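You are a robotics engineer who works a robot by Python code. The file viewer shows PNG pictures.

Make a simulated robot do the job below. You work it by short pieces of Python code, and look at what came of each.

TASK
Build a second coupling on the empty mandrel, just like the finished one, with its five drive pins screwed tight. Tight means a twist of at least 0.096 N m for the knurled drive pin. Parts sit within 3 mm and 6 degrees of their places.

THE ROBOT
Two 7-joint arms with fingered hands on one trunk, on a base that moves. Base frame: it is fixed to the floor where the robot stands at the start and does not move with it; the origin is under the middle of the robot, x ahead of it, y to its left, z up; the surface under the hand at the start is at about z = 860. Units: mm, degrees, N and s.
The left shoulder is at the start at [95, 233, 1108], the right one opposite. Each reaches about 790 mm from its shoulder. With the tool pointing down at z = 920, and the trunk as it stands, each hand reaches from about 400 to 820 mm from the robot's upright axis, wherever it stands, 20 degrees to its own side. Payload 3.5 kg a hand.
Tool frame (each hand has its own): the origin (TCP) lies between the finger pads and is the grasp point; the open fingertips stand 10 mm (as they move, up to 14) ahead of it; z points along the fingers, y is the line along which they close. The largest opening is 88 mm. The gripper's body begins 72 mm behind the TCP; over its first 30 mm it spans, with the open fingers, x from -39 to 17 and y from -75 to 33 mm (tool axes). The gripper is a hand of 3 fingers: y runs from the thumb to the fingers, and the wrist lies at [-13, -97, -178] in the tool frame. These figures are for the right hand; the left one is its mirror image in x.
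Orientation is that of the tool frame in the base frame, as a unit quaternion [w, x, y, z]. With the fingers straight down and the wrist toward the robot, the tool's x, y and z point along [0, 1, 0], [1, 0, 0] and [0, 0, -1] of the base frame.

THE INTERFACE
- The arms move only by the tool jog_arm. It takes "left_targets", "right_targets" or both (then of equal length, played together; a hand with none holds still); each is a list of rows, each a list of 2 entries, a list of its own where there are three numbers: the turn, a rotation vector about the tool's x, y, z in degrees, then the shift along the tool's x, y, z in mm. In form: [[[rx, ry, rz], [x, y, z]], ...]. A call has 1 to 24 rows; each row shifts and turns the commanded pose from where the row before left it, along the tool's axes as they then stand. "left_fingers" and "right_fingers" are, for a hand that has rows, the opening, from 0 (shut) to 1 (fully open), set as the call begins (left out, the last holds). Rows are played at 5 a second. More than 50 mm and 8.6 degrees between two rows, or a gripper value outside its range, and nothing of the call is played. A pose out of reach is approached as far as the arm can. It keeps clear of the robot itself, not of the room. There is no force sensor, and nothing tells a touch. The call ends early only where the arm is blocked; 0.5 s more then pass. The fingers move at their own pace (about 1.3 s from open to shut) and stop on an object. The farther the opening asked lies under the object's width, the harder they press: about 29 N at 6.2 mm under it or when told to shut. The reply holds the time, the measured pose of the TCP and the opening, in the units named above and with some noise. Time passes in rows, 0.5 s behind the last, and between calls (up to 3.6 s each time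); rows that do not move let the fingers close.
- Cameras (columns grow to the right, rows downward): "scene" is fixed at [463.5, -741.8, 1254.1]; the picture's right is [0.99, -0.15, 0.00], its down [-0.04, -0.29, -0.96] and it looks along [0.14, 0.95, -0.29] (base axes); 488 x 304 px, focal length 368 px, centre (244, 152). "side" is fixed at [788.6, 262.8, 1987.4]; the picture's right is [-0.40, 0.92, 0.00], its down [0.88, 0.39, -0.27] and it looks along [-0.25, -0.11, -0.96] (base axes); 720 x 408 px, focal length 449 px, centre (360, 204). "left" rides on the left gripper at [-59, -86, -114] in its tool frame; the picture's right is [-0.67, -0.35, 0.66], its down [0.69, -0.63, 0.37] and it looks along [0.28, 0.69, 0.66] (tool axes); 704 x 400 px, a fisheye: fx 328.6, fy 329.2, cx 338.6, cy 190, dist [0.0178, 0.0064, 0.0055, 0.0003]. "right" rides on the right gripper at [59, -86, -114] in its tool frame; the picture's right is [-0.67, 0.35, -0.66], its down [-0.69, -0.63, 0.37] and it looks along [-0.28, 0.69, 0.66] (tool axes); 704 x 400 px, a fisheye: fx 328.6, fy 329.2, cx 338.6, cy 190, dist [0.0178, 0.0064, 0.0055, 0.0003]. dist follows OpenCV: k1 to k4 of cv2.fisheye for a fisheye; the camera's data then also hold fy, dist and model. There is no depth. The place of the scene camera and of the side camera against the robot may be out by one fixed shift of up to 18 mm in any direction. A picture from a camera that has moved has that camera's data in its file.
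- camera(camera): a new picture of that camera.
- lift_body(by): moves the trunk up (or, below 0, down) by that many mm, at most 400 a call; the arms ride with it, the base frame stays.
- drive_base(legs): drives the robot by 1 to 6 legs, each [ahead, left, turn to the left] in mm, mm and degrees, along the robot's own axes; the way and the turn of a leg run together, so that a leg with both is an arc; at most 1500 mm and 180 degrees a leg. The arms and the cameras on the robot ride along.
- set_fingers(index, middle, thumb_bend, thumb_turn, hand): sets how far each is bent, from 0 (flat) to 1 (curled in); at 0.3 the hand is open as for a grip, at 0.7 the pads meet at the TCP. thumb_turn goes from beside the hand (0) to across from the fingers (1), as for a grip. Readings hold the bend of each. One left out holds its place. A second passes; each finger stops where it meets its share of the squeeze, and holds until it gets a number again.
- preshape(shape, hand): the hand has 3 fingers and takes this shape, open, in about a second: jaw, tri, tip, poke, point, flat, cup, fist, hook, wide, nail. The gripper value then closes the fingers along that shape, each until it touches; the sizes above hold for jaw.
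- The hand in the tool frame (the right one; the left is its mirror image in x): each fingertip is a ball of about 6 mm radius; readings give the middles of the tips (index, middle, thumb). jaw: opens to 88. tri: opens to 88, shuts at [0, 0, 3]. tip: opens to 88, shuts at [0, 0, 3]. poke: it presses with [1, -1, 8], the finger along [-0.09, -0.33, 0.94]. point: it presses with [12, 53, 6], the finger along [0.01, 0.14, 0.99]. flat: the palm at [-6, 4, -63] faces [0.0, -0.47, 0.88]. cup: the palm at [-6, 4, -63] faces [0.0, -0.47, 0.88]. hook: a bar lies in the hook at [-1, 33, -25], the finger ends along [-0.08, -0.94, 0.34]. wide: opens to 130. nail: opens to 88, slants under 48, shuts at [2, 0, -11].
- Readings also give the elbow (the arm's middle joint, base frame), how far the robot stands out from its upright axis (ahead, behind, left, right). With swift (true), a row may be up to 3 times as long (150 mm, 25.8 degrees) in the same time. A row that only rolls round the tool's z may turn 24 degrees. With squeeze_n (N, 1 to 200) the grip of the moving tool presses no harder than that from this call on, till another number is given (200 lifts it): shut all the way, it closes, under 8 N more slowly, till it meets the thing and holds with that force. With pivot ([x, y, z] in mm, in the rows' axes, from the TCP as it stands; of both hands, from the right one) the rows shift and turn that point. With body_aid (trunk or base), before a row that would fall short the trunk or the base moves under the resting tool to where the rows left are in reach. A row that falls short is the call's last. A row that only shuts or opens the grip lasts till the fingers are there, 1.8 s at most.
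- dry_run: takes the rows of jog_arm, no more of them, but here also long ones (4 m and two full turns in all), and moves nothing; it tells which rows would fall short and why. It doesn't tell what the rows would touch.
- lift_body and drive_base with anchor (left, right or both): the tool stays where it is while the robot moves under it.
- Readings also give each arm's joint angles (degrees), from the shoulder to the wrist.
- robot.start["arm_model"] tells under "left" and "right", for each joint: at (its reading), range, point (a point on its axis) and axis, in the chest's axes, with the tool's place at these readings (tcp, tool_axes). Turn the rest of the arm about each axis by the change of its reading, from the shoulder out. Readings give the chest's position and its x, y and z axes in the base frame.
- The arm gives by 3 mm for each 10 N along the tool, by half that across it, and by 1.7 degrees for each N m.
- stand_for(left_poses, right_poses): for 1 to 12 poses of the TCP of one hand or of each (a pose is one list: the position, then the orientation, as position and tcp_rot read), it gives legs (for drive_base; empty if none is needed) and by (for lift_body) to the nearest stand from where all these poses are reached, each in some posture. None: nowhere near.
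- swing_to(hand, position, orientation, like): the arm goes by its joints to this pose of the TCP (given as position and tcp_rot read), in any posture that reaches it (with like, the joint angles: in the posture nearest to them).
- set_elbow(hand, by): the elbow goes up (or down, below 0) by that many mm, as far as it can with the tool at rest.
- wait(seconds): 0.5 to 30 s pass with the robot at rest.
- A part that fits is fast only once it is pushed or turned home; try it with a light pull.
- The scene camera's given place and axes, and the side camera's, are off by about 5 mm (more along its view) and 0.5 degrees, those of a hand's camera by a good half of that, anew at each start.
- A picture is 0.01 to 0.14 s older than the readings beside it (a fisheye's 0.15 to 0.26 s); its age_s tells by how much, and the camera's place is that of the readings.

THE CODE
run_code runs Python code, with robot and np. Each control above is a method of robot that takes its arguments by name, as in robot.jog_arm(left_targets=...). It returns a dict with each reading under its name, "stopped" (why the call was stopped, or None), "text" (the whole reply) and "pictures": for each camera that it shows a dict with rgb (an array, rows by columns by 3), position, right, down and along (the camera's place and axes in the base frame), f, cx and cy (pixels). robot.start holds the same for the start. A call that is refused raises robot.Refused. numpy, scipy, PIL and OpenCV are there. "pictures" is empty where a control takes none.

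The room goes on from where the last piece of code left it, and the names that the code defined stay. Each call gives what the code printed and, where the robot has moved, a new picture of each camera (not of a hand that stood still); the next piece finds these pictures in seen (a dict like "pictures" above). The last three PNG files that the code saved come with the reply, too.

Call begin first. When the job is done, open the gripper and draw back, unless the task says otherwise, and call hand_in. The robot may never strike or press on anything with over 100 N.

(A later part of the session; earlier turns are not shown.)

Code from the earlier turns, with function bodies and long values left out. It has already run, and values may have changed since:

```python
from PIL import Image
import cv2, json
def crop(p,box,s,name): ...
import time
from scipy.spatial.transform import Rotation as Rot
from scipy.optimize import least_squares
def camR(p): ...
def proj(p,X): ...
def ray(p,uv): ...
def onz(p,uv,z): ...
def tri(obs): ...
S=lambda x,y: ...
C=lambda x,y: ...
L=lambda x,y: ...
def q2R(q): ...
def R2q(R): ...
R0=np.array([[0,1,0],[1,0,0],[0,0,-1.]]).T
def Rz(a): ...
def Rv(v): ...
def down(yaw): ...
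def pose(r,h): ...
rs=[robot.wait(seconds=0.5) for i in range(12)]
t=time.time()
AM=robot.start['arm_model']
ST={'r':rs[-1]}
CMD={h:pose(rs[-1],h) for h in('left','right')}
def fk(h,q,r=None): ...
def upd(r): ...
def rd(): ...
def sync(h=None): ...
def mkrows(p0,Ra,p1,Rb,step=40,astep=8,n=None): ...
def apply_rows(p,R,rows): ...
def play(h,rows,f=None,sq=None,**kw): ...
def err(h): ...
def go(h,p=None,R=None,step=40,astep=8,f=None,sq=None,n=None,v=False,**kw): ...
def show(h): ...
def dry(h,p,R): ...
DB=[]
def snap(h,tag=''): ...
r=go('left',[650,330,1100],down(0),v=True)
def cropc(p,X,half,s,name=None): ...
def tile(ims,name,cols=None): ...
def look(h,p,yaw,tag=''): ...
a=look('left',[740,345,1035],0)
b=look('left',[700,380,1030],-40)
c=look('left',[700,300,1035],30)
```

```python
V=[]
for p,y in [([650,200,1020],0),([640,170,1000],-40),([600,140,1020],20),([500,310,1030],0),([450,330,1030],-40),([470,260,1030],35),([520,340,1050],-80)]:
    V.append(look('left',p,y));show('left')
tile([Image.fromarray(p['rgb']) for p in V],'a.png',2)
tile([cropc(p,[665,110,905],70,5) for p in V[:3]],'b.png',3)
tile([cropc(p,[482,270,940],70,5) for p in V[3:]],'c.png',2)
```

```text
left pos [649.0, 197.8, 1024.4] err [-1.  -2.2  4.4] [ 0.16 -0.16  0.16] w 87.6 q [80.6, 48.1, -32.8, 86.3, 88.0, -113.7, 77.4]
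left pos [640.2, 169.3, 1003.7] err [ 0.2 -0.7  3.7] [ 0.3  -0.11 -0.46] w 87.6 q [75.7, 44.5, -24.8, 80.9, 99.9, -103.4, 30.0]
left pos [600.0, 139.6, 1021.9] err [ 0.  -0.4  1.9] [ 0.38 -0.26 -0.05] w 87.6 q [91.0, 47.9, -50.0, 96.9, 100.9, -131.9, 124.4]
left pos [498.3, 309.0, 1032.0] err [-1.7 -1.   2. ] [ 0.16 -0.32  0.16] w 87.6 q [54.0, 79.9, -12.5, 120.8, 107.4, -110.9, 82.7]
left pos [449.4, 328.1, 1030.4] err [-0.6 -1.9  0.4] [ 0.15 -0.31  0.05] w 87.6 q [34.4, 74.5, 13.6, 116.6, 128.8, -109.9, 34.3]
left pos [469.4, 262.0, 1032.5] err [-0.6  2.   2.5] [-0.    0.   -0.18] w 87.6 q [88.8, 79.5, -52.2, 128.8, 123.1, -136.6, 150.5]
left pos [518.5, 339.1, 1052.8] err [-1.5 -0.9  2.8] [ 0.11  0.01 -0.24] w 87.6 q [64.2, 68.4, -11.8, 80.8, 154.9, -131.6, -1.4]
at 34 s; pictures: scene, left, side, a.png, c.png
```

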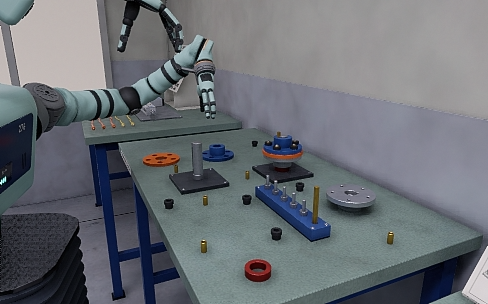

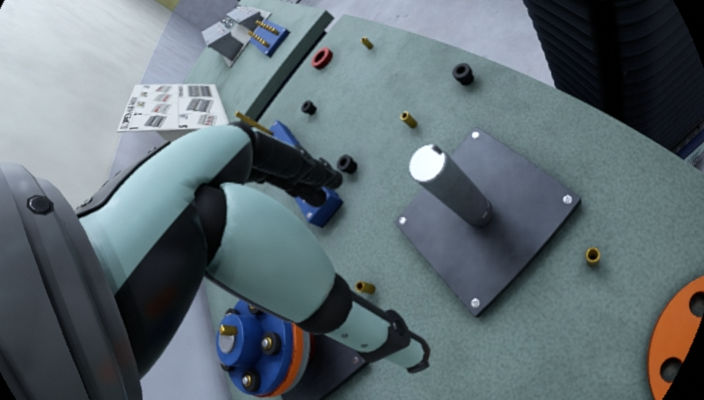

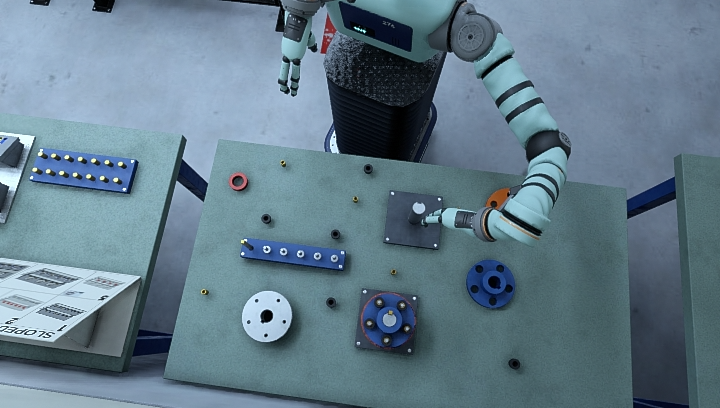

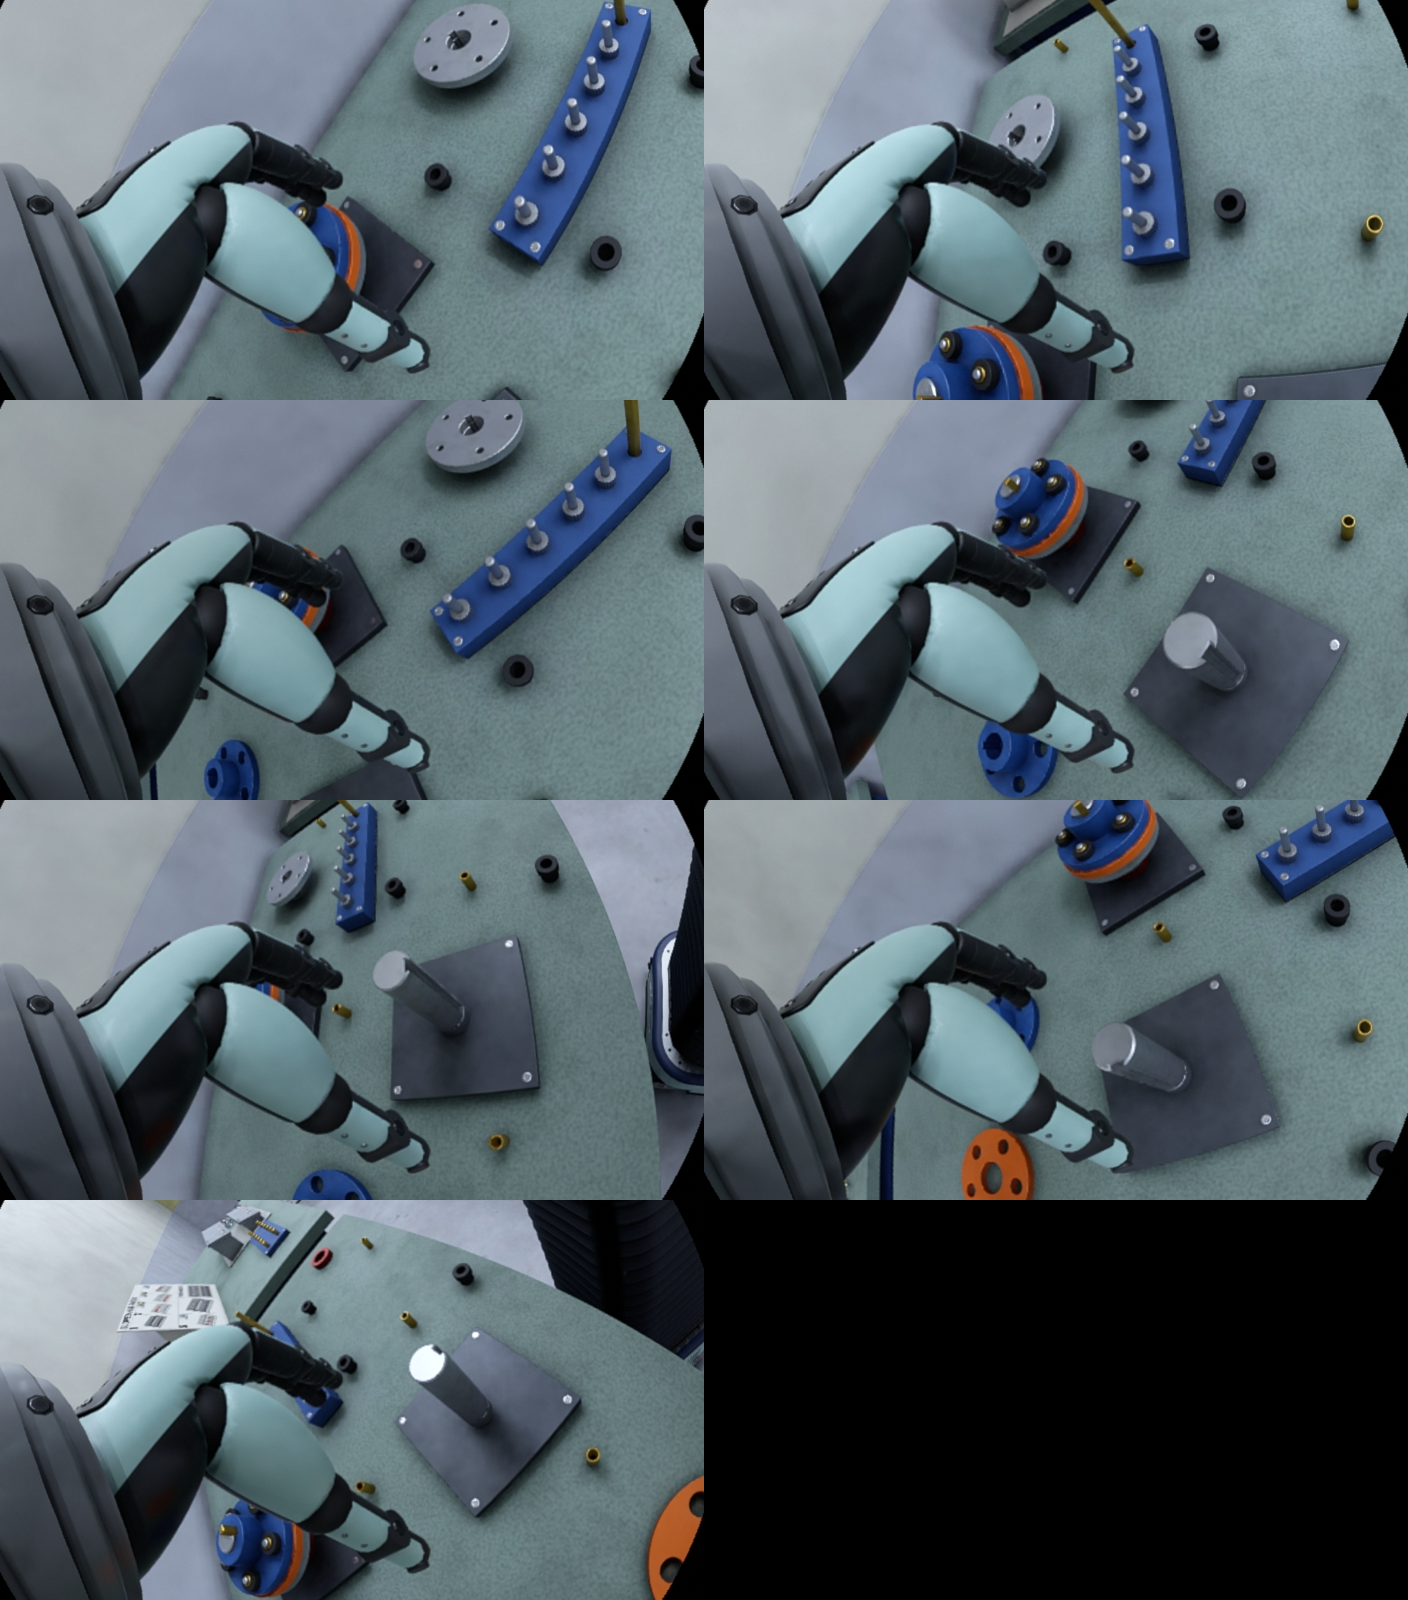

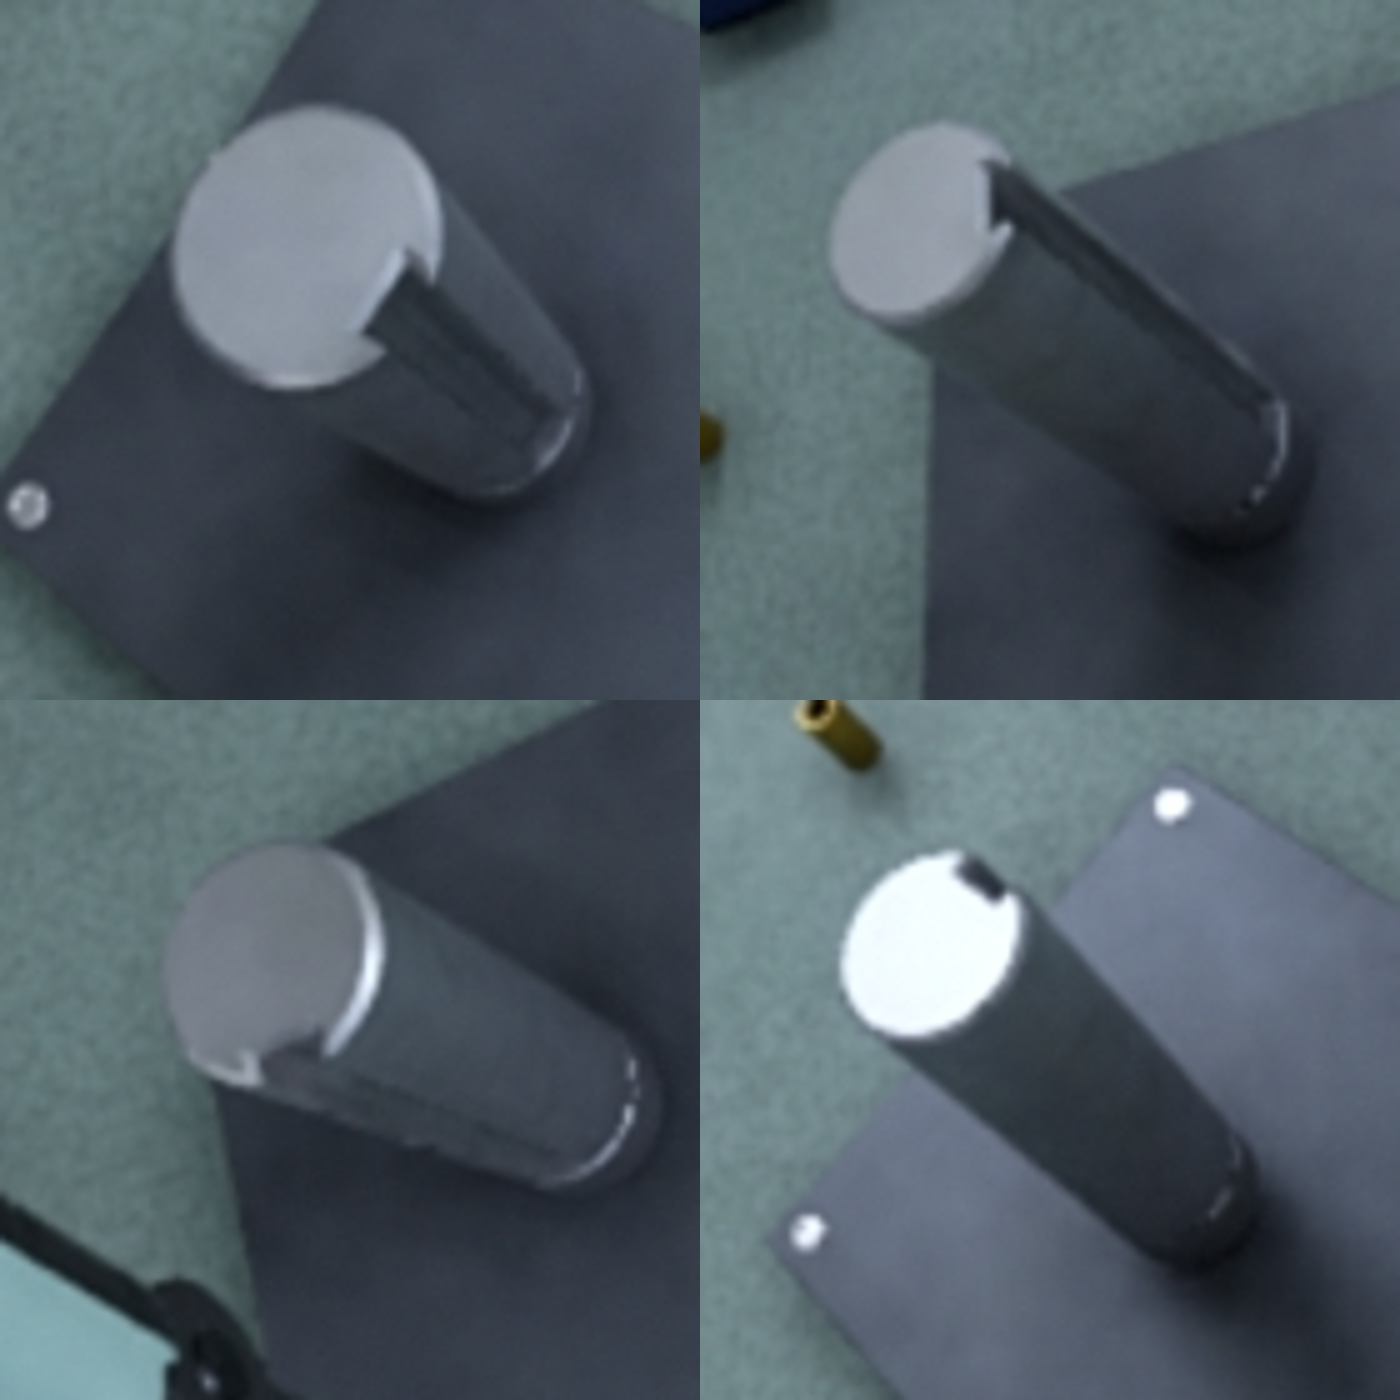

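```python
def tilt(yaw,rx=0,ry=0): return down(yaw)@Rv([rx,ry,0])
for p,R in [([520,340,1060],tilt(-30,-25,0)),([520,330,1060],tilt(0,25,0)),([540,300,1050],tilt(0,0,-25)),([520,360,1060],tilt(0,0,25)),([560,420,1040],tilt(-30,25,15)),([540,580,990],down(0)),([400,540,990],down(-20))]:
    if 'every row' not in dry('left',p,R): print('skip',p,dry('left',p,R));continue
    V.append(look('left',p,R));show('left');print(ST['r']['left_elbow'])
tile([Image.fromarray(p['rgb']) for p in V[7:]],'a.png',2)
tile([cropc(p,[665,110,905],70,5) for p in V[:3]],'d.png',3)
```

```text
left pos [518.3, 340.2, 1061.5] err [-1.7  0.2  1.5] [ 0.14  0.11 -0.03] w 87.6 q [33.3, 58.8, 22.8, 114.3, 106.1, -94.3, 25.6]
[200.6, 487.8, 971.7]
left pos [519.7, 328.4, 1061.9] err [-0.3 -1.6  1.9] [-0.05 -0.17 -0.24] w 87.6 q [83.1, 75.9, -40.2, 90.9, 136.9, -132.3, 82.2]
[278.9, 471.8, 1146.5]
left pos [537.3, 298.8, 1052.6] err [-2.7 -1.2  2.6] [ 0.09  0.06 -0.1 ] w 87.6 q [49.8, 76.0, -6.6, 106.4, 112.5, -92.6, 71.4]
[224.4, 503.3, 1065.9]
left pos [517.6, 359.0, 1060.2] err [-2.4 -1.   0.2] [ 0.07  0.13 -0.22] w 87.6 q [71.6, 82.4, -32.1, 117.0, 103.4, -124.2, 77.9]
[239.3, 500.1, 1131.7]
left pos [558.6, 419.6, 1041.3] err [-1.4 -0.4  1.3] [0.09 0.16 0.21] w 87.6 q [75.1, 72.2, -30.1, 81.8, 119.5, -130.7, 32.8]
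[282.3, 471.7, 1109.7]
left pos [538.3, 581.8, 992.7] err [-1.7  1.8  2.7] [ 0.16 -0.   -0.32] w 87.6 q [36.5, 80.9, 3.7, 71.9, 106.2, -91.2, 18.0]
[181.3, 523.8, 1070.5]
left pos [399.4, 541.8, 991.6] err [-0.6  1.8  1.6] [ 0.19  0.13 -0.2 ] w 87.6 q [-6.2, 75.5, 46.4, 98.3, 125.5, -102.7, 10.7]
[63.1, 540.2, 1037.5]
at 49 s; pictures: scene, left, side, a.png
```

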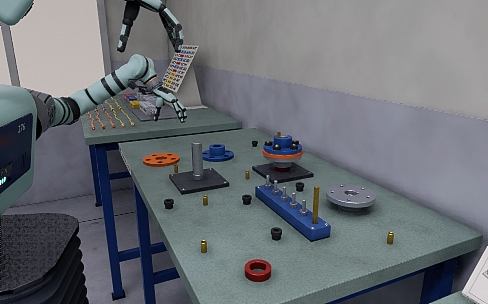

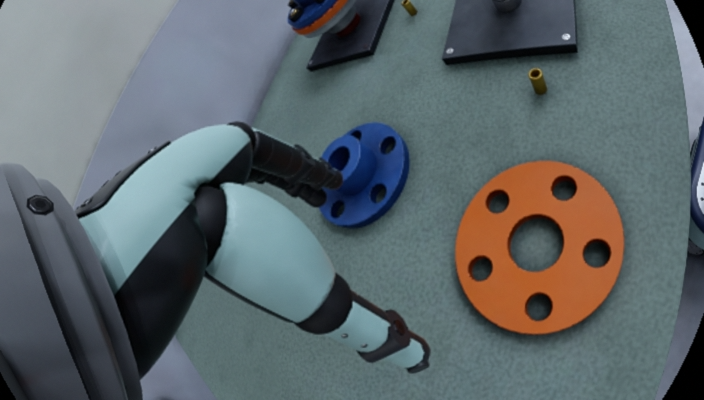

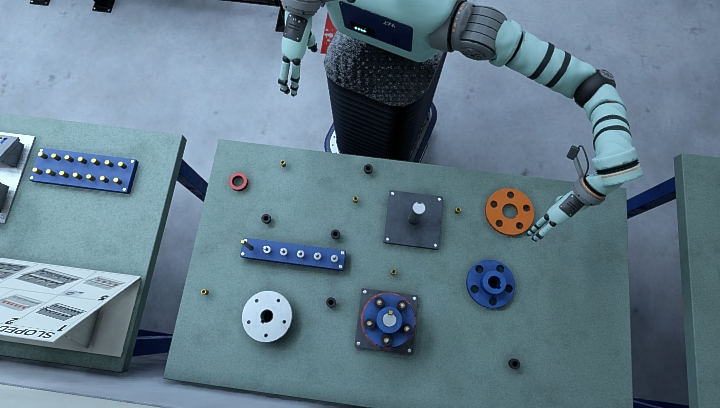

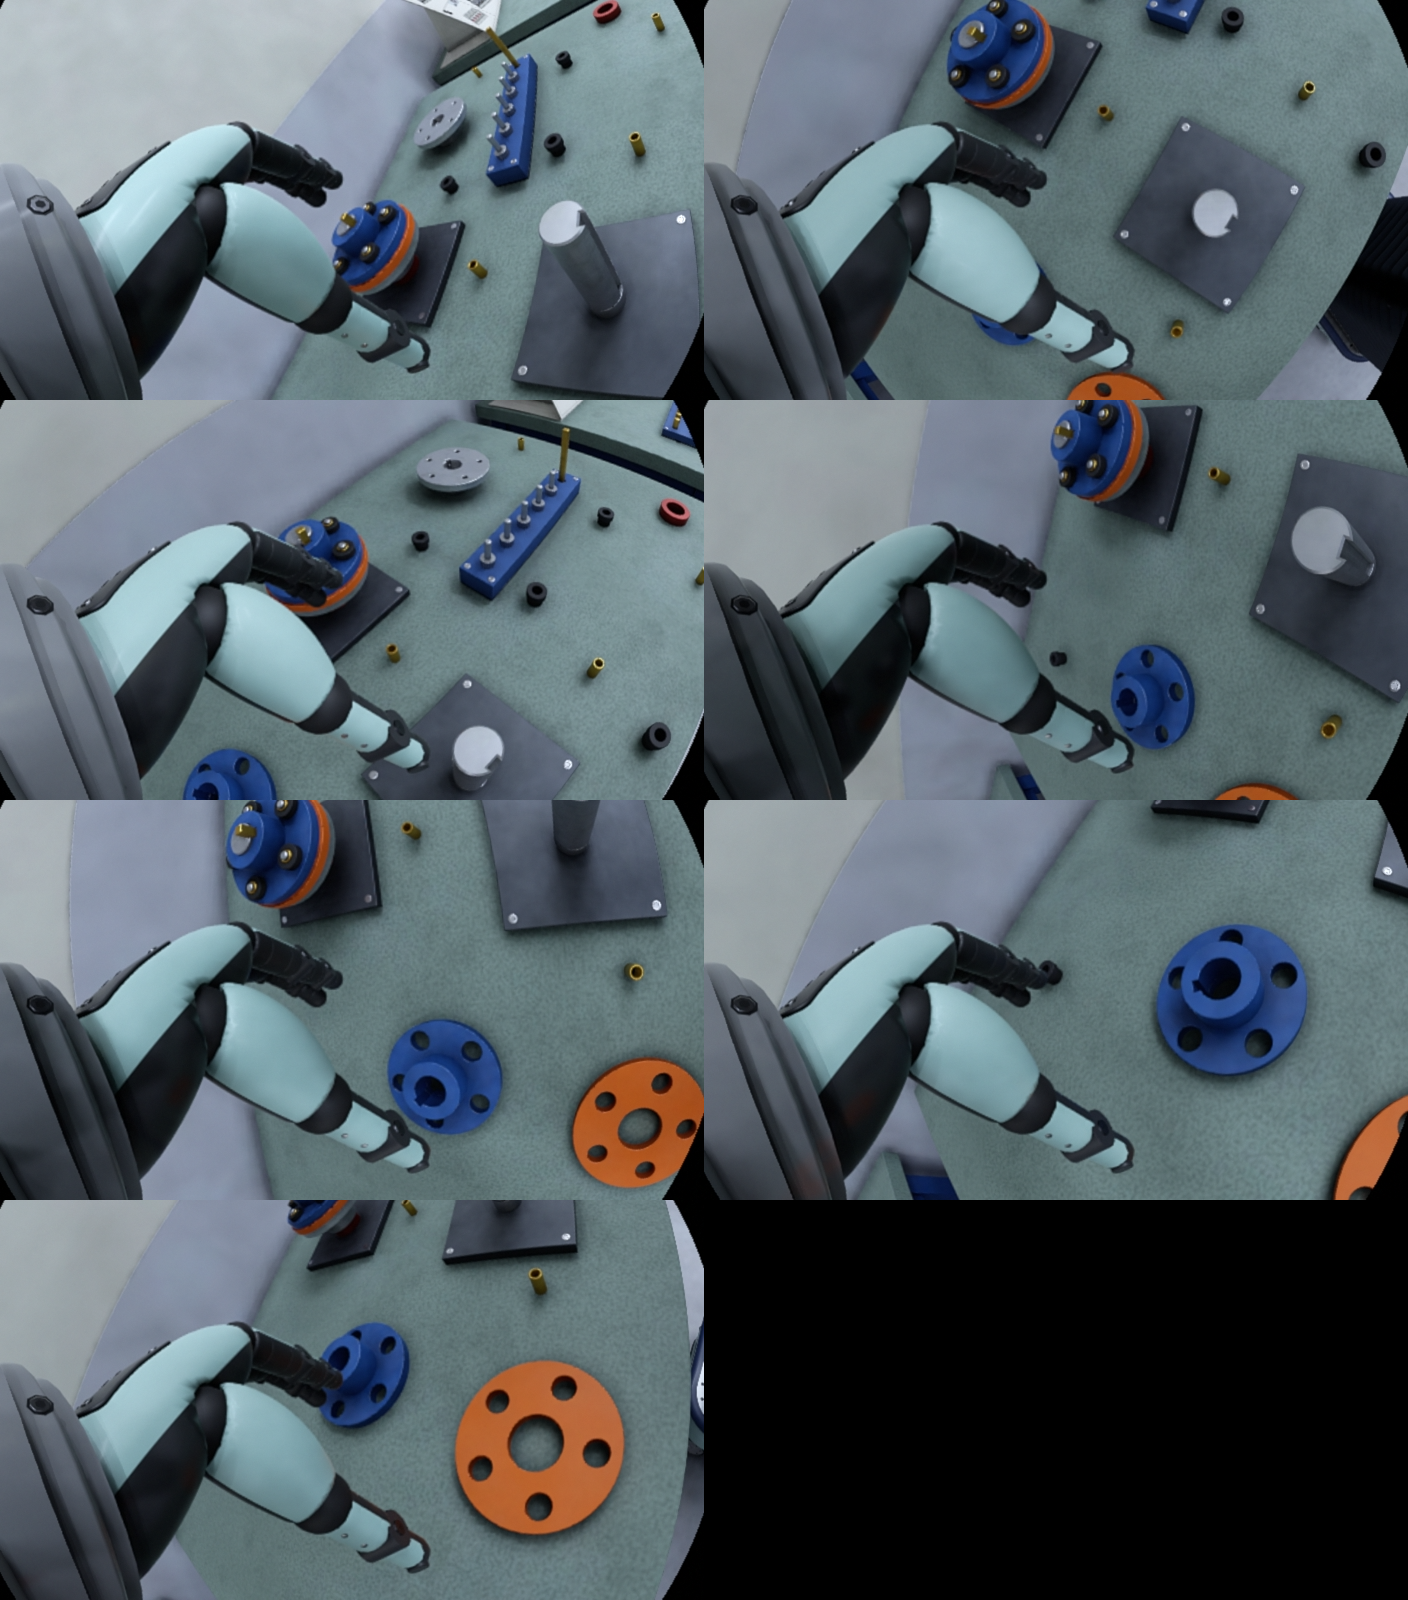

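```python
from scipy import ndimage as ndi
CAL={k:np.zeros(7) for k in('left','right','scene','side')}
def cc(p,c=None):
    c=CAL[p['cam']] if c is None else c
    q=dict(p);R=camR(p);U,_,Vt=np.linalg.svd(R);R=U@Vt
    q['position']=np.array(p['position'])+R.T@c[3:6]
    R2=Rv(c[:3]).T@R;q['right'],q['down'],q['along']=R2
    q['f']=p['f']*(1+c[6]/100)
    if 'fy' in p:q['fy']=p['fy']*(1+c[6]/100)
    return q
def blob(p,uv,rad,search=7):
    g=p['rgb'].astype(float).min(2)
    u,v=uv;H,W=g.shape;m=int(search+2*rad+3)
    if not(m<u<W-m and m<v<H-m):
        if not(2*rad+2<u<W-2*rad-2 and 2*rad+2<v<H-2*rad-2): return None
    G=np.pad(g,40,mode='edge');u+=40;v+=40
    x0,y0=int(u)-m,int(v)-m;s=G[y0:y0+2*m+1,x0:x0+2*m+1]
    d=ndi.gaussian_filter(s,rad*.6)-ndi.gaussian_filter(s,rad*1.3)
    yy,xx=np.mgrid[:s.shape[0],:s.shape[1]]
    d[np.hypot(xx+x0-u,yy+y0-v)>search]=-99
    j,i=np.unravel_index(d.argmax(),d.shape)
    if d.max()<8: return None
    c=np.array([i,j],float)
    for it in range(4):
        rr=np.hypot(xx-c[0],yy-c[1]);bg=np.median(s[(rr>rad*1.3+.7)&(rr<rad*1.6+1.2)]);fg=np.percentile(s[rr<max(1.2,rad*.8)],30)
        if fg-bg<15:return None
        w=np.clip((s-bg-.15*(fg-bg))/(.7*(fg-bg)),0,1)*(rr<rad*1.3+.7);c=np.array([(w*xx).sum(),(w*yy).sum()])/w.sum()
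    return c+[x0-40,y0-40]
SC=[onz(V[3],uv,871) for uv in[(506,178),(630,245),(430,292),(537,384),(424,104),(368,192)]]+[onz(V[3],uv,885) for uv in[(481,58),(508,64)]]
SC=np.array(SC);print(SC)
def detect(ps,search=7):
    ob=[]
    for p in ps:
        q=cc(p)
        for k,X in enumerate(SC):
            uv=proj(q,X)[0];rad=3.2*330/np.linalg.norm(X-q['position'])
            b=blob(p,uv,rad,search)
            if b is not None: ob.append((p,k,b))
    return ob
def bundle(ob,cams,fixpts=False,usef=False):
    global SC
    def res(x):
        pts=SC if fixpts else x[7*len(cams):].reshape(-1,3);cs={c:x[7*i:7*i+7] for i,c in enumerate(cams)};cache={};out=[]
        for p,k,b in ob:
            if p['id'] not in cache:cache[p['id']]=cc(p,cs.get(p['cam']))
            out+=list(proj(cache[p['id']],pts[k])[0]-b)
        for c in cams: out+=list(cs[c]*np.array([.05]*3+[.02]*3+[.05 if usef else 100]))
        return np.array(out)
    x0=np.r_[np.concatenate([CAL[c] for c in cams]),[] if fixpts else SC.ravel()]
    s=least_squares(res,x0,loss='cauchy',f_scale=.5)
    for i,c in enumerate(cams):CAL[c]=s.x[7*i:7*i+7]
    if not fixpts:SC=s.x[7*len(cams):].reshape(-1,3)
    e=res(s.x)[:2*len(ob)].reshape(-1,2);return e
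ob=detect(DB);e=bundle(ob,['left']);print(len(ob),np.median(np.hypot(*e.T)),CAL['left'])
ob=detect(DB,3);e=bundle(ob,['left']);print(len(ob),np.median(np.hypot(*e.T)),CAL['left']);print(SC)
for p in DB: print(p['id'],[(k,tuple(np.round(ee,1))) for (pp,k,b),ee in zip(ob,e.tolist()) if pp is p].__repr__().replace('np.float64',''))
```

```text
[[556.78 220.62 871.  ]
 [437.29 186.25 871.  ]
 [522.25 340.55 871.  ]
 [401.82 305.46 871.  ]
 [702.54 220.66 871.  ]
 [666.3  340.18 871.  ]
 [673.55 139.09 885.  ]
 [638.97 129.58 885.  ]]
80 0.8335710751301817 [ 0.46 -0.19 -0.17 -1.01  2.54  9.55  0.  ]
75 0.7699863783091137 [ 0.44 -0.21 -0.13 -0.86  2.28  9.52 -0.  ]
[[561.39 224.58 872.91]
 [444.49 190.42 871.73]
 [527.48 341.56 871.85]
 [410.57 307.78 871.35]
 [704.72 224.01 872.7 ]
 [671.14 341.12 871.91]
 [673.24 145.71 889.02]
 [640.45 136.2  888.94]]
0 [(4, ((2.2), (-1.5))), (5, ((2.4), (-0.4)))]
1 [(0, ((-0.1), (0.2))), (4, ((-1.0), (0.3))), (5, ((-1.3), (0.6))), (6, ((-0.3), (-0.1))), (7, ((0.0), (-0.2)))]
2 [(4, ((-0.9), (0.8))), (5, ((-1.3), (1.1))), (6, ((-0.3), (1.4)))]
3 [(4, ((-0.8), (0.1))), (5, ((-0.7), (0.3))), (6, ((-0.5), (-0.3))), (7, ((-0.2), (-0.2)))]
4 [(6, ((-0.1), (0.3))), (7, ((0.3), (0.3)))]
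5 [(4, ((0.2), (1.9))), (6, ((0.3), (1.9))), (7, ((0.5), (1.8)))]
6 [(0, ((0.3), (-0.9))), (1, ((0.9), (-1.2))), (2, ((0.6), (-0.3))), (3, ((0.4), (-0.2))), (4, ((0.9), (-0.6))), (5, ((1.2), (-0.3))), (6, ((0.7), (-0.6))), (7, ((0.5), (-1.0)))]
7 [(1, ((-0.1), (0.0))), (2, ((-0.2), (0.3))), (3, ((-0.2), (0.3))), (6, ((0.2), (-0.2))), (7, ((-0.4), (0.0)))]
8 [(0, ((-0.6), (0.4))), (1, ((0.1), (0.5))), (4, ((0.2), (0.4))), (5, ((0.4), (0.8))), (6, ((-0.1), (0.1))), (7, ((-0.0), (0.1)))]
9 [(0, ((0.5), (-0.4))), (1, ((1.5), (-0.3))), (2, ((1.1), (-0.1))), (3, ((1.5), (-0.1))), (5, ((-0.3), (0.0))), (6, ((0.2), (-0.7))), (7, ((-2.4), (1.2)))]
10 [(1, ((-0.3), (0.1))), (2, ((0.3), (0.6))), (4, ((-0.0), (0.6))), (5, ((0.3), (0.7))), (6, ((-0.0), (0.6))), (7, ((-0.3), (0.5)))]
11 [(0, ((-0.7), (0.4))), (1, ((-0.4), (0.4))), (2, ((-0.7), (0.8))), (3, ((-0.8), (1.0))), (4, ((-0.1), (0.1))), (5, ((-0.2), (0.1))), (7, ((-0.1), (0.2)))]
12 [(0, ((0.1), (-0.8))), (1, ((-0.1), (-0.6))), (2, ((-0.0), (-0.8))), (4, ((1.1), (-0.4))), (6, ((0.9), (-0.4))), (7, ((0.7), (-0.5)))]
13 [(0, ((-2.2), (-0.7))), (2, ((-1.7), (-0.2))), (3, ((-2.1), (-0.4))), (4, ((-1.4), (-0.5))), (5, ((-1.0), (-0.3)))]
14 [(2, ((0.8), (0.0))), (3, ((0.8), (-0.0))), (5, ((0.3), (-0.6)))]
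15 [(2, ((-0.6), (-0.9)))]
16 [(2, ((0.5), (-0.1))), (3, ((0.1), (-0.0)))]
at 49 s; pictures: none, as the robot has not moved
```

```python
def snap(h,tag=''):
    p=dict(robot.camera(camera=h)['pictures'][h]);p['rgb']=np.asarray(p['rgb']).astype(np.uint8);p['cam']=h;p['tag']=tag
    if h in('left','right'): p['tp'],p['tR']=pose(ST['r'],h)
    p['r']={k:v for k,v in ST['r'].items() if k not in('pictures','text')}
    p['id']=len(DB);DB.append(p);return p
go('left',[400,500,1060],down(-10))
T=[]
base=np.array([500,320,1040.])
go('left',base,down(0))
for d in [(0,0,0),(0,0,0),(2,0,0),(4,0,0),(2,0,0),(0,0,0),(0,2,0),(0,0,0),(0,0,2),(0,0,4),(0,0,2),(0,0,0),(0,0,40),(0,0,0),(40,0,0),(0,0,0),(0,40,0),(0,0,0)]:
    p=look('left',base+d,0);T.append(p)
    o=detect([p],4);e=np.array([proj(cc(p),SC[k])[0]-b for _,k,b in o if k<4])
    print(d,p['tp']-base,err('left')[1],len(e),e.mean(0),p['r']['chest position'],p['r']['robot x, y, heading'])
```

```text
(0, 0, 0) [-2.3  0.7  1.8] [-0.08 -0.24 -0.32] 4 [ 0.14 -0.7 ] [32.8, 1.1, 1098.5] [1.0, 0.5, -0.1]
(0, 0, 0) [-1.8 -0.9  0.7] [ 0.08 -0.24 -0.24] 4 [-0.03 -0.39] [33.0, 1.0, 1098.5] [1.0, 0.5, -0.1]
(2, 0, 0) [-0.7  0.   2.4] [ 0.08 -0.24 -0.24] 4 [-0.23 -0.26] [33.0, 1.0, 1098.5] [1.0, 0.5, -0.1]
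(4, 0, 0) [ 1.  -0.3  2.9] [-0.08 -0.24 -0.24] 4 [0.14 1.15] [33.0, 1.0, 1098.5] [1.0, 0.5, -0.1]
(2, 0, 0) [ 1.  -1.1  1.9] [ 0.08 -0.24 -0.24] 4 [0.68 0.05] [33.1, 1.0, 1098.5] [1.0, 0.5, -0.1]
(0, 0, 0) [-0.4 -1.3  1.8] [ 0.08 -0.24 -0.24] 4 [-0.67  0.41] [33.1, 1.0, 1098.5] [1.0, 0.5, -0.1]
(0, 2, 0) [-2.6  0.7  1.8] [-0.08 -0.24 -0.24] 4 [0.59 0.41] [33.1, 1.0, 1098.5] [1.0, 0.5, -0.1]
(0, 0, 0) [-2.1 -1.6  2.9] [ 0.08 -0.24 -0.24] 4 [ 0.84 -0.36] [33.1, 1.0, 1098.5] [1.0, 0.5, -0.1]
(0, 0, 2) [-1.3 -1.2  3.1] [ 0.08 -0.24 -0.24] 4 [ 0.19 -0.68] [33.1, 1.0, 1098.5] [1.0, 0.5, -0.1]
(0, 0, 4) [-1.2 -1.1  7.9] [ 0.08 -0.24 -0.24] 4 [0.09 0.47] [33.0, 1.0, 1098.5] [1.0, 0.5, -0.1]
(0, 0, 2) [-0.6 -1.5  3.8] [ 0.08 -0.24 -0.24] 4 [-0.83  0.54] [33.0, 1.0, 1098.5] [1.0, 0.5, -0.1]
(0, 0, 0) [-2.3 -1.2 -0.1] [ 0.08 -0.24 -0.24] 4 [-0.89  0.79] [33.0, 1.0, 1098.5] [1.0, 0.5, -0.1]
(0, 0, 40) [-1.7  0.6 42.1] [ 0.08 -0.24 -0.24] 4 [-0.26  0.19] [32.9, 0.9, 1098.5] [1.0, 0.5, -0.1]
(0, 0, 0) [-0.6  0.5  3. ] [-0.   -0.16 -0.24] 4 [0.3  0.48] [33.1, 1.0, 1098.5] [1.0, 0.5, -0.1]
(40, 0, 0) [38.8  0.2 -0.4] [-0.   -0.16 -0.32] 3 [1.4  0.96] [33.6, 0.8, 1098.4] [1.0, 0.5, -0.1]
(0, 0, 0) [-1.7  0.9  3.6] [-0.08 -0.24 -0.24] 4 [ 1.14 -0.69] [32.9, 1.0, 1098.5] [1.0, 0.5, -0.1]
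(0, 40, 0) [-1.  40.1  4.1] [-0.08 -0.24 -0.24] 4 [-0.03  0.74] [33.0, 1.4, 1098.5] [1.0, 0.5, -0.1]
(0, 0, 0) [ 0.  -3.5  3.7] [ 0.08 -0.24 -0.24] 4 [1.04 1.14] [34.0, 1.2, 1099.8] [1.0, 0.5, -0.1]
at 73 s; pictures: scene, left, side
```

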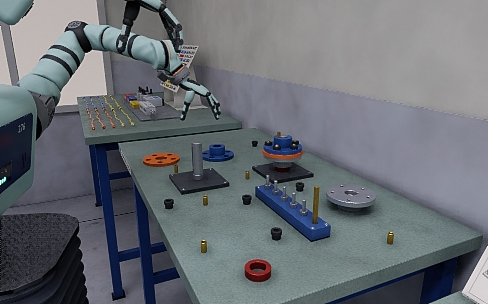

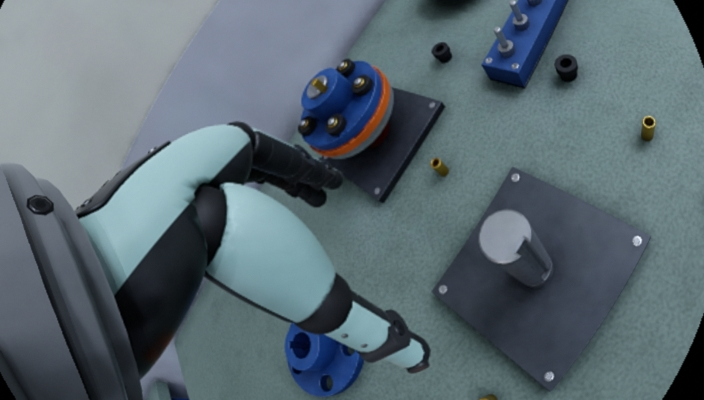

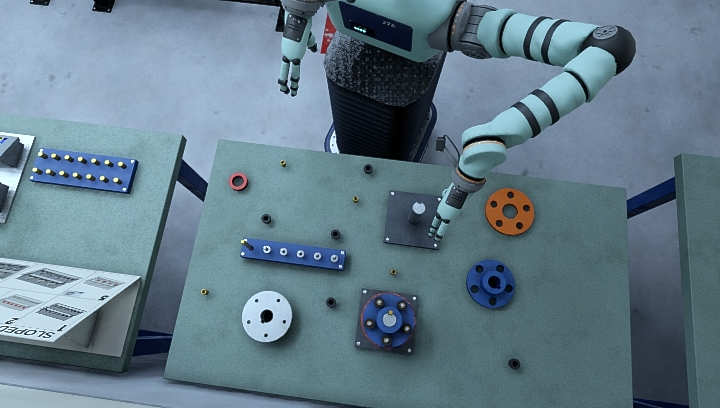

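```python
def pnp(p,free_rot=False,ob=None):
    ob=ob or detect([p],4);q=cc(p)
    def mk(x):
        z=dict(q);z['position']=q['position']+x[:3]
        if free_rot: z['right'],z['down'],z['along']=camR(q)@Rv(x[3:]).T
        return z
    s=least_squares(lambda x:np.concatenate([proj(mk(x),SC[k])[0]-b for _,k,b in ob]),np.zeros(6 if free_rot else 3),loss='cauchy',f_scale=.4)
    return s.x,np.sqrt(np.mean(s.fun**2)),len(ob)
ds=[(0,0,0),(0,0,0),(2,0,0),(4,0,0),(2,0,0),(0,0,0),(0,2,0),(0,0,0),(0,0,2),(0,0,4),(0,0,2),(0,0,0),(0,0,40),(0,0,0),(40,0,0),(0,0,0),(0,40,0),(0,0,0)]
for p,d in zip(T,ds):
    x,e,n=pnp(p);off=p['tR']@np.array([-59,-86,-114.])
    print(d,'rep',p['tp']-base-d,'camrep',p['position']-off-base-d,'vis',p['position']+x-off-base-d,'fk',fk('left',p['r']['left_joint angles'],p['r'])[0]-base-d,round(e,2),n)
```

```text
(0, 0, 0) rep [-2.3  0.7  1.8] camrep [-1.88  0.55  2.68] vis [-1.57 -0.08  2.57] fk [-5.91 -0.89  4.32] 0.3 8
(0, 0, 0) rep [-1.8 -0.9  0.7] camrep [-1.97  0.89  2.85] vis [-1.77  0.57  2.67] fk [-5.74 -0.94  4.35] 0.27 8
(2, 0, 0) rep [-2.7  0.   2.4] camrep [-1.37  0.89  2.95] vis [-1.4   0.73  4.03] fk [-5.32 -1.55  6.03] 0.3 8
(4, 0, 0) rep [-3.  -0.3  2.9] camrep [-0.67 -0.13  2.58] vis [-1.86  0.26  3.4 ] fk [-5.43 -1.31  5.52] 0.3 8
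(2, 0, 0) rep [-1.  -1.1  1.9] camrep [-0.77 -0.11  3.75] vis [-1.27 -0.7   3.27] fk [-4.33 -2.32  5.62] 0.32 8
(0, 0, 0) rep [-0.4 -1.3  1.8] camrep [-0.77 -0.51  2.85] vis [-0.87  0.12  3.22] fk [-4.23 -1.81  5.21] 0.28 8
(0, 2, 0) rep [-2.6 -1.3  1.8] camrep [-0.87 -0.93  2.58] vis [-1.69 -1.28  2.87] fk [-5.36 -1.8   4.26] 0.3 8
(0, 0, 0) rep [-2.1 -1.6  2.9] camrep [-1.27  0.29  2.35] vis [-1.98 -0.49  3.85] fk [-5.65 -2.08  5.26] 0.27 8
(0, 0, 2) rep [-1.3 -1.2  1.1] camrep [-1.77  0.09  2.95] vis [-1.61 -0.57  3.13] fk [-5.26 -1.89  4.85] 0.3 8
(0, 0, 4) rep [-1.2 -1.1  3.9] camrep [-1.17 -1.11  3.35] vis [-1.83 -1.05  3.86] fk [-5.24 -2.89  5.66] 0.29 8
(0, 0, 2) rep [-0.6 -1.5  1.8] camrep [-1.07 -1.01  3.15] vis [-1.13 -0.27  3.42] fk [-4.51 -2.45  5.77] 0.25 8
(0, 0, 0) rep [-2.3 -1.2 -0.1] camrep [-2.07 -1.41  3.25] vis [-2.07 -0.58  2.72] fk [-5.18 -2.15  5.12] 0.36 8
(0, 0, 40) rep [-1.7  0.6  2.1] camrep [-1.47  0.39  2.15] vis [-1.74  0.6   3.05] fk [-5.66 -1.26  4.43] 0.25 8
(0, 0, 0) rep [-0.6  0.5  3. ] camrep [-0.83  0.93  4.44] vis [-1.52  0.92  4.59] fk [-4.79 -1.4   6.63] 0.26 8
(40, 0, 0) rep [-1.2  0.2 -0.4] camrep [-1.05  1.01  2.84] vis [-2.41  0.4   2.01] fk [-5.52 -0.61  4.37] 0.25 7
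(0, 0, 0) rep [-1.7  0.9  3.6] camrep [-1.67  1.77  5.28] vis [-2.06  0.48  5.43] fk [-5.74 -0.09  7.27] 0.26 8
(0, 40, 0) rep [-1.   0.1  4.1] camrep [-0.17 -0.53  3.88] vis [-0.7  -0.16  4.04] fk [-4.63 -2.08  6.49] 0.16 8
(0, 0, 0) rep [ 0.  -3.5  3.7] camrep [ 1.23 -1.71  4.25] vis [-0.23 -1.8   4.19] fk [-2.24 -3.76  6.81] 0.26 8
at 73 s; pictures: none, as the robot has not moved
```

```python
def ortho(p,x0,y0,w,h,z,res=0.5,img=None):
    xs=x0+np.arange(w)*res;ys=y0+np.arange(h)*res
    X,Y=np.meshgrid(xs,ys);uv=proj(p,np.c_[X.ravel(),Y.ravel(),np.full(X.size,z)]).astype(np.float32)
    return cv2.remap(p['rgb'] if img is None else img,uv[:,0].reshape(h,w),uv[:,1].reshape(h,w),cv2.INTER_CUBIC)
ims=[]
for p in (DB[4],DB[5],DB[6],DB[12]):
    o=ortho(cc(p),540,60,400,400,862).astype(float).mean(2)
    hp=ndi.gaussian_filter(o,1)-ndi.gaussian_filter(o,6)
    ims.append(Image.fromarray(np.clip(128+hp*18,0,255).astype(np.uint8)).resize((700,700)))
tile(ims,'a.png',2)
import multiprocessing;print(multiprocessing.cpu_count())
```

```text
2
at 73 s; pictures: a.png
```

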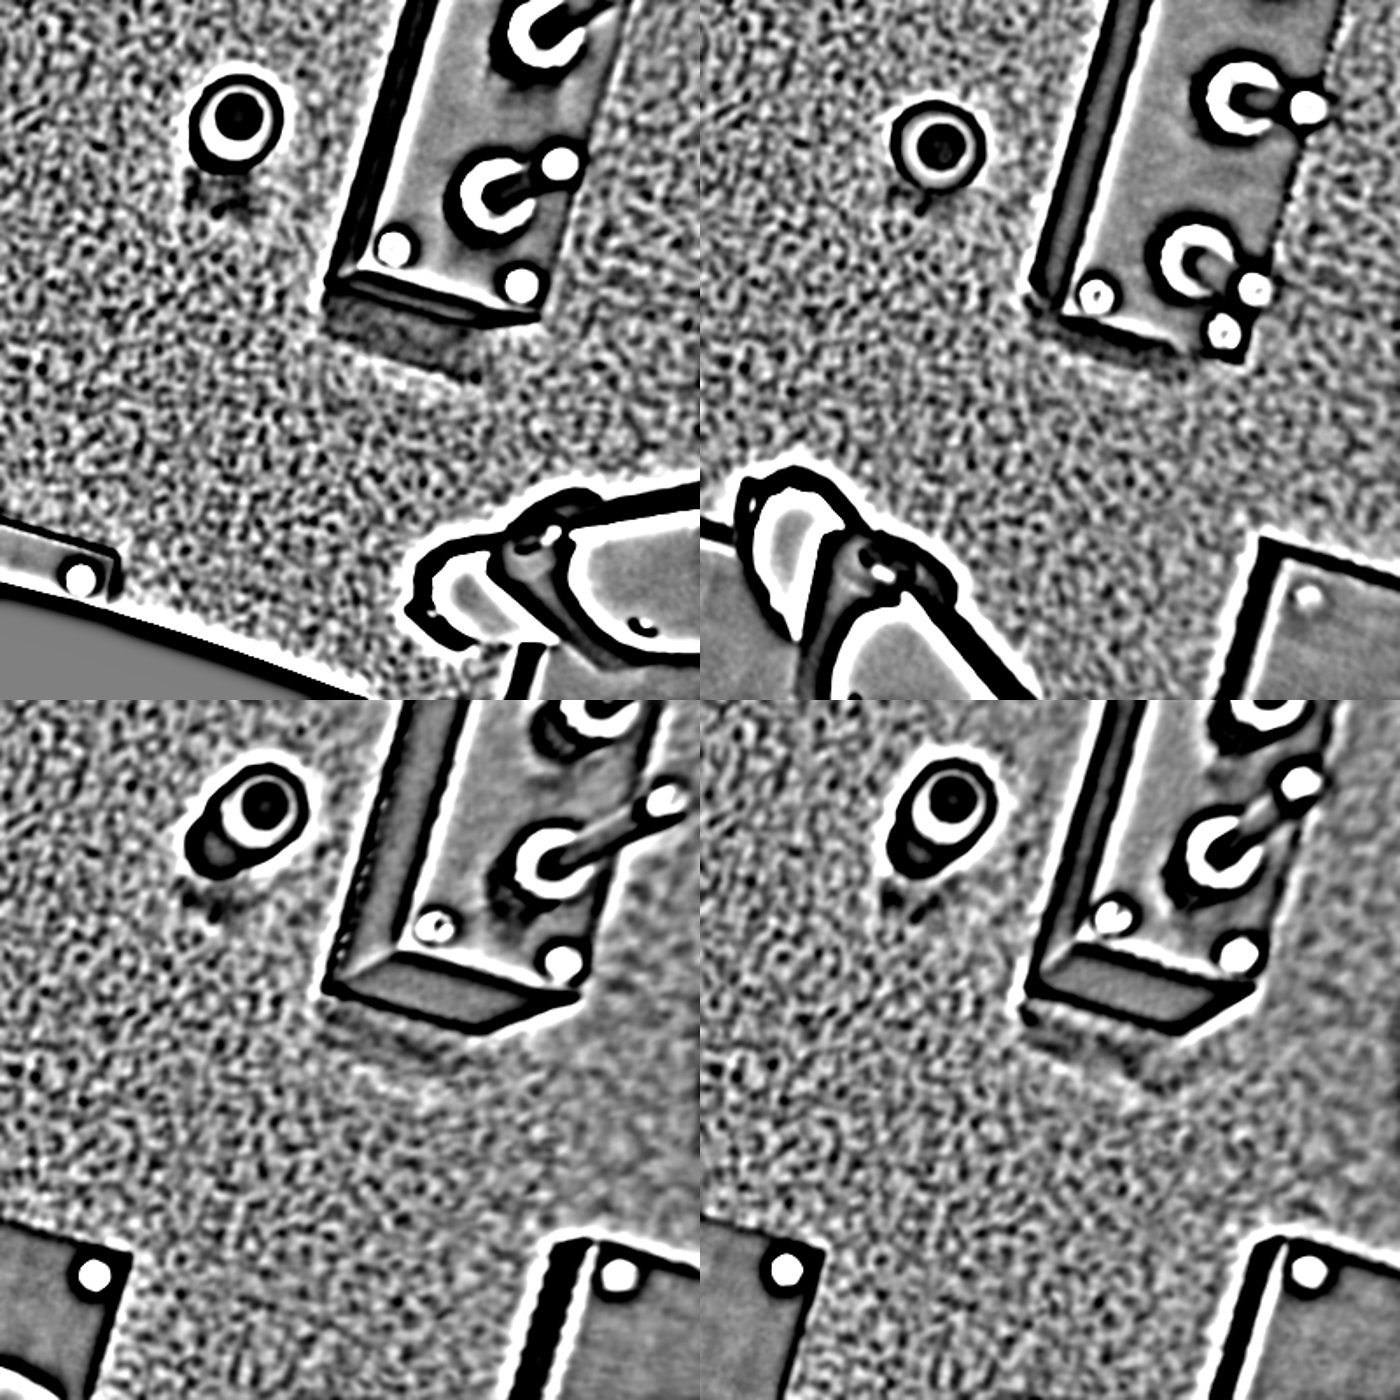

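```python
go('left',[450,480,1120],down(0))
W=[]
for p,R in [([560,-230,1020],down(0)),([520,-150,1000],down(20)),([640,-150,1030],down(-15)),([740,-130,1040],down(0)),([760,-30,1040],down(10)),([740,-60,1060],tilt(0,20,0)),([620,0,1020],down(40)),([560,40,1020],tilt(20,0,-20)),([480,60,1020],tilt(10,0,20)),([520,160,1050],down(20)),([480,180,1050],down(60)),([540,120,1060],tilt(30,-20,0))]:
    t=dry('right',p,R)
    if 'every row' not in t: print('skip',p,t);continue
    W.append(look('right',p,R));show('right');print(ST['r']['right_elbow'])
tile([Image.fromarray(p['rgb']) for p in W[:6]],'a.png',2)
tile([Image.fromarray(p['rgb']) for p in W[6:]],'b.png',2)
```

```text
right pos [557.1, -230.2, 1018.7] err [-2.9 -0.2 -1.3] [ 0.24 -0.24  0.16] w 87.7 q [111.4, 80.4, -88.1, 112.8, -125.3, 76.0, -138.3]
[264.7, -458.8, 1217.1]
right pos [516.4, -150.0, 996.4] err [-3.6 -0.  -3.6] [ 0.28 -0.2   0.04] w 87.7 q [108.9, 75.8, -85.3, 120.7, -123.6, 68.4, -141.6]
[287.5, -444.1, 1205.2]
right pos [638.0, -148.8, 1031.6] err [-2.   1.2  1.6] [ 0.32 -0.04  0.05] w 87.7 q [116.4, 55.2, -90.7, 87.4, -129.7, 87.6, -129.8]
[345.7, -354.1, 1219.7]
right pos [737.2, -127.0, 1041.6] err [-2.8  3.   1.6] [ 0.41 -0.08 -0.16] w 87.6 q [112.5, 37.7, -85.4, 47.0, -115.7, 75.1, -163.7]
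[384.4, -274.2, 1190.0]
skip [760, -30, 1040] right hand would fall short: row 5, 6, 7, 8 (row 5: joint 7 at its end (1 is at the shoulder); short by 15.0 mm and 2.0 degrees; no clear posture reaches the last pose from here; it does with the base 100.0 mm ahead and 0.0 to the left; it does with the tool turned by [25.0, -17.0, 0.0] degrees about the base axes; with body_aid the robot looks for a place from which the rows are in reach)
right fingertips at the last pose, as now bent (base frame): [[806.0, -16.0, 1040.0], [809.0, -29.0, 1038.0], [709.0, -38.0, 1040.0]]
skip [740, -60, 1060] right hand would fall short: row 2, 3, 4, 5, 6, 7, 8 (row 2: joint 7 at its end (1 is at the shoulder); short by 5.0 mm and 1.0 degrees; no clear posture reaches the last pose from here; it does with the base 200.0 mm ahead and 0.0 to the left; with body_aid the robot looks for a place from which the rows are in reach)
right fingertips at the last pose, as now bent (base frame): [[784.0, -54.0, 1043.0], [785.0, -68.0, 1041.0], [691.0, -59.0, 1077.0]]
skip [620, 0, 1020] right hand would fall short: row 8 (row 8: joint 7 at its end (1 is at the shoulder); short by 4.0 mm and 1.0 degrees; another posture of the arm reaches the last pose; with body_aid the robot looks for a place from which the rows are in reach)
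right fingertips at the last pose, as now bent (base frame): [[653.0, 36.0, 1019.0], [663.0, 26.0, 1018.0], [580.0, -31.0, 1020.0]]
right pos [560.6, 40.1, 1021.6] err [0.6 0.1 1.6] [ 0.19 -0.09 -0.06] w 87.6 q [127.5, 30.7, -95.1, 88.4, -129.4, 87.4, -142.8]
[360.3, -217.8, 1251.0]
right pos [480.2, 60.2, 1022.4] err [0.2 0.2 2.4] [0.03 0.08 0.31] w 87.6 q [110.0, 45.8, -75.7, 113.5, -134.4, 77.9, -105.2]
[368.3, -317.3, 1194.6]
right pos [519.4, 161.0, 1052.5] err [-0.6  1.   2.5] [ 0.09 -0.07  0.11] w 87.6 q [126.6, 20.7, -82.6, 77.4, -122.8, 83.8, -135.2]
[363.2, -168.6, 1236.7]
right pos [478.6, 181.8, 1052.7] err [-1.4  1.8  2.7] [ 0.19 -0.17  0.09] w 87.6 q [119.3, 23.7, -73.9, 80.8, -107.8, 69.6, -171.6]
[377.9, -191.8, 1206.2]
right pos [540.0, 120.8, 1060.9] err [0.  0.8 0.9] [ 0.13 -0.37  0.04] w 87.6 q [117.1, 35.2, -79.4, 100.3, -147.1, 72.4, -123.6]
[378.3, -253.0, 1212.1]
at 94 s; pictures: scene, right, left, side, a.png, b.png
```

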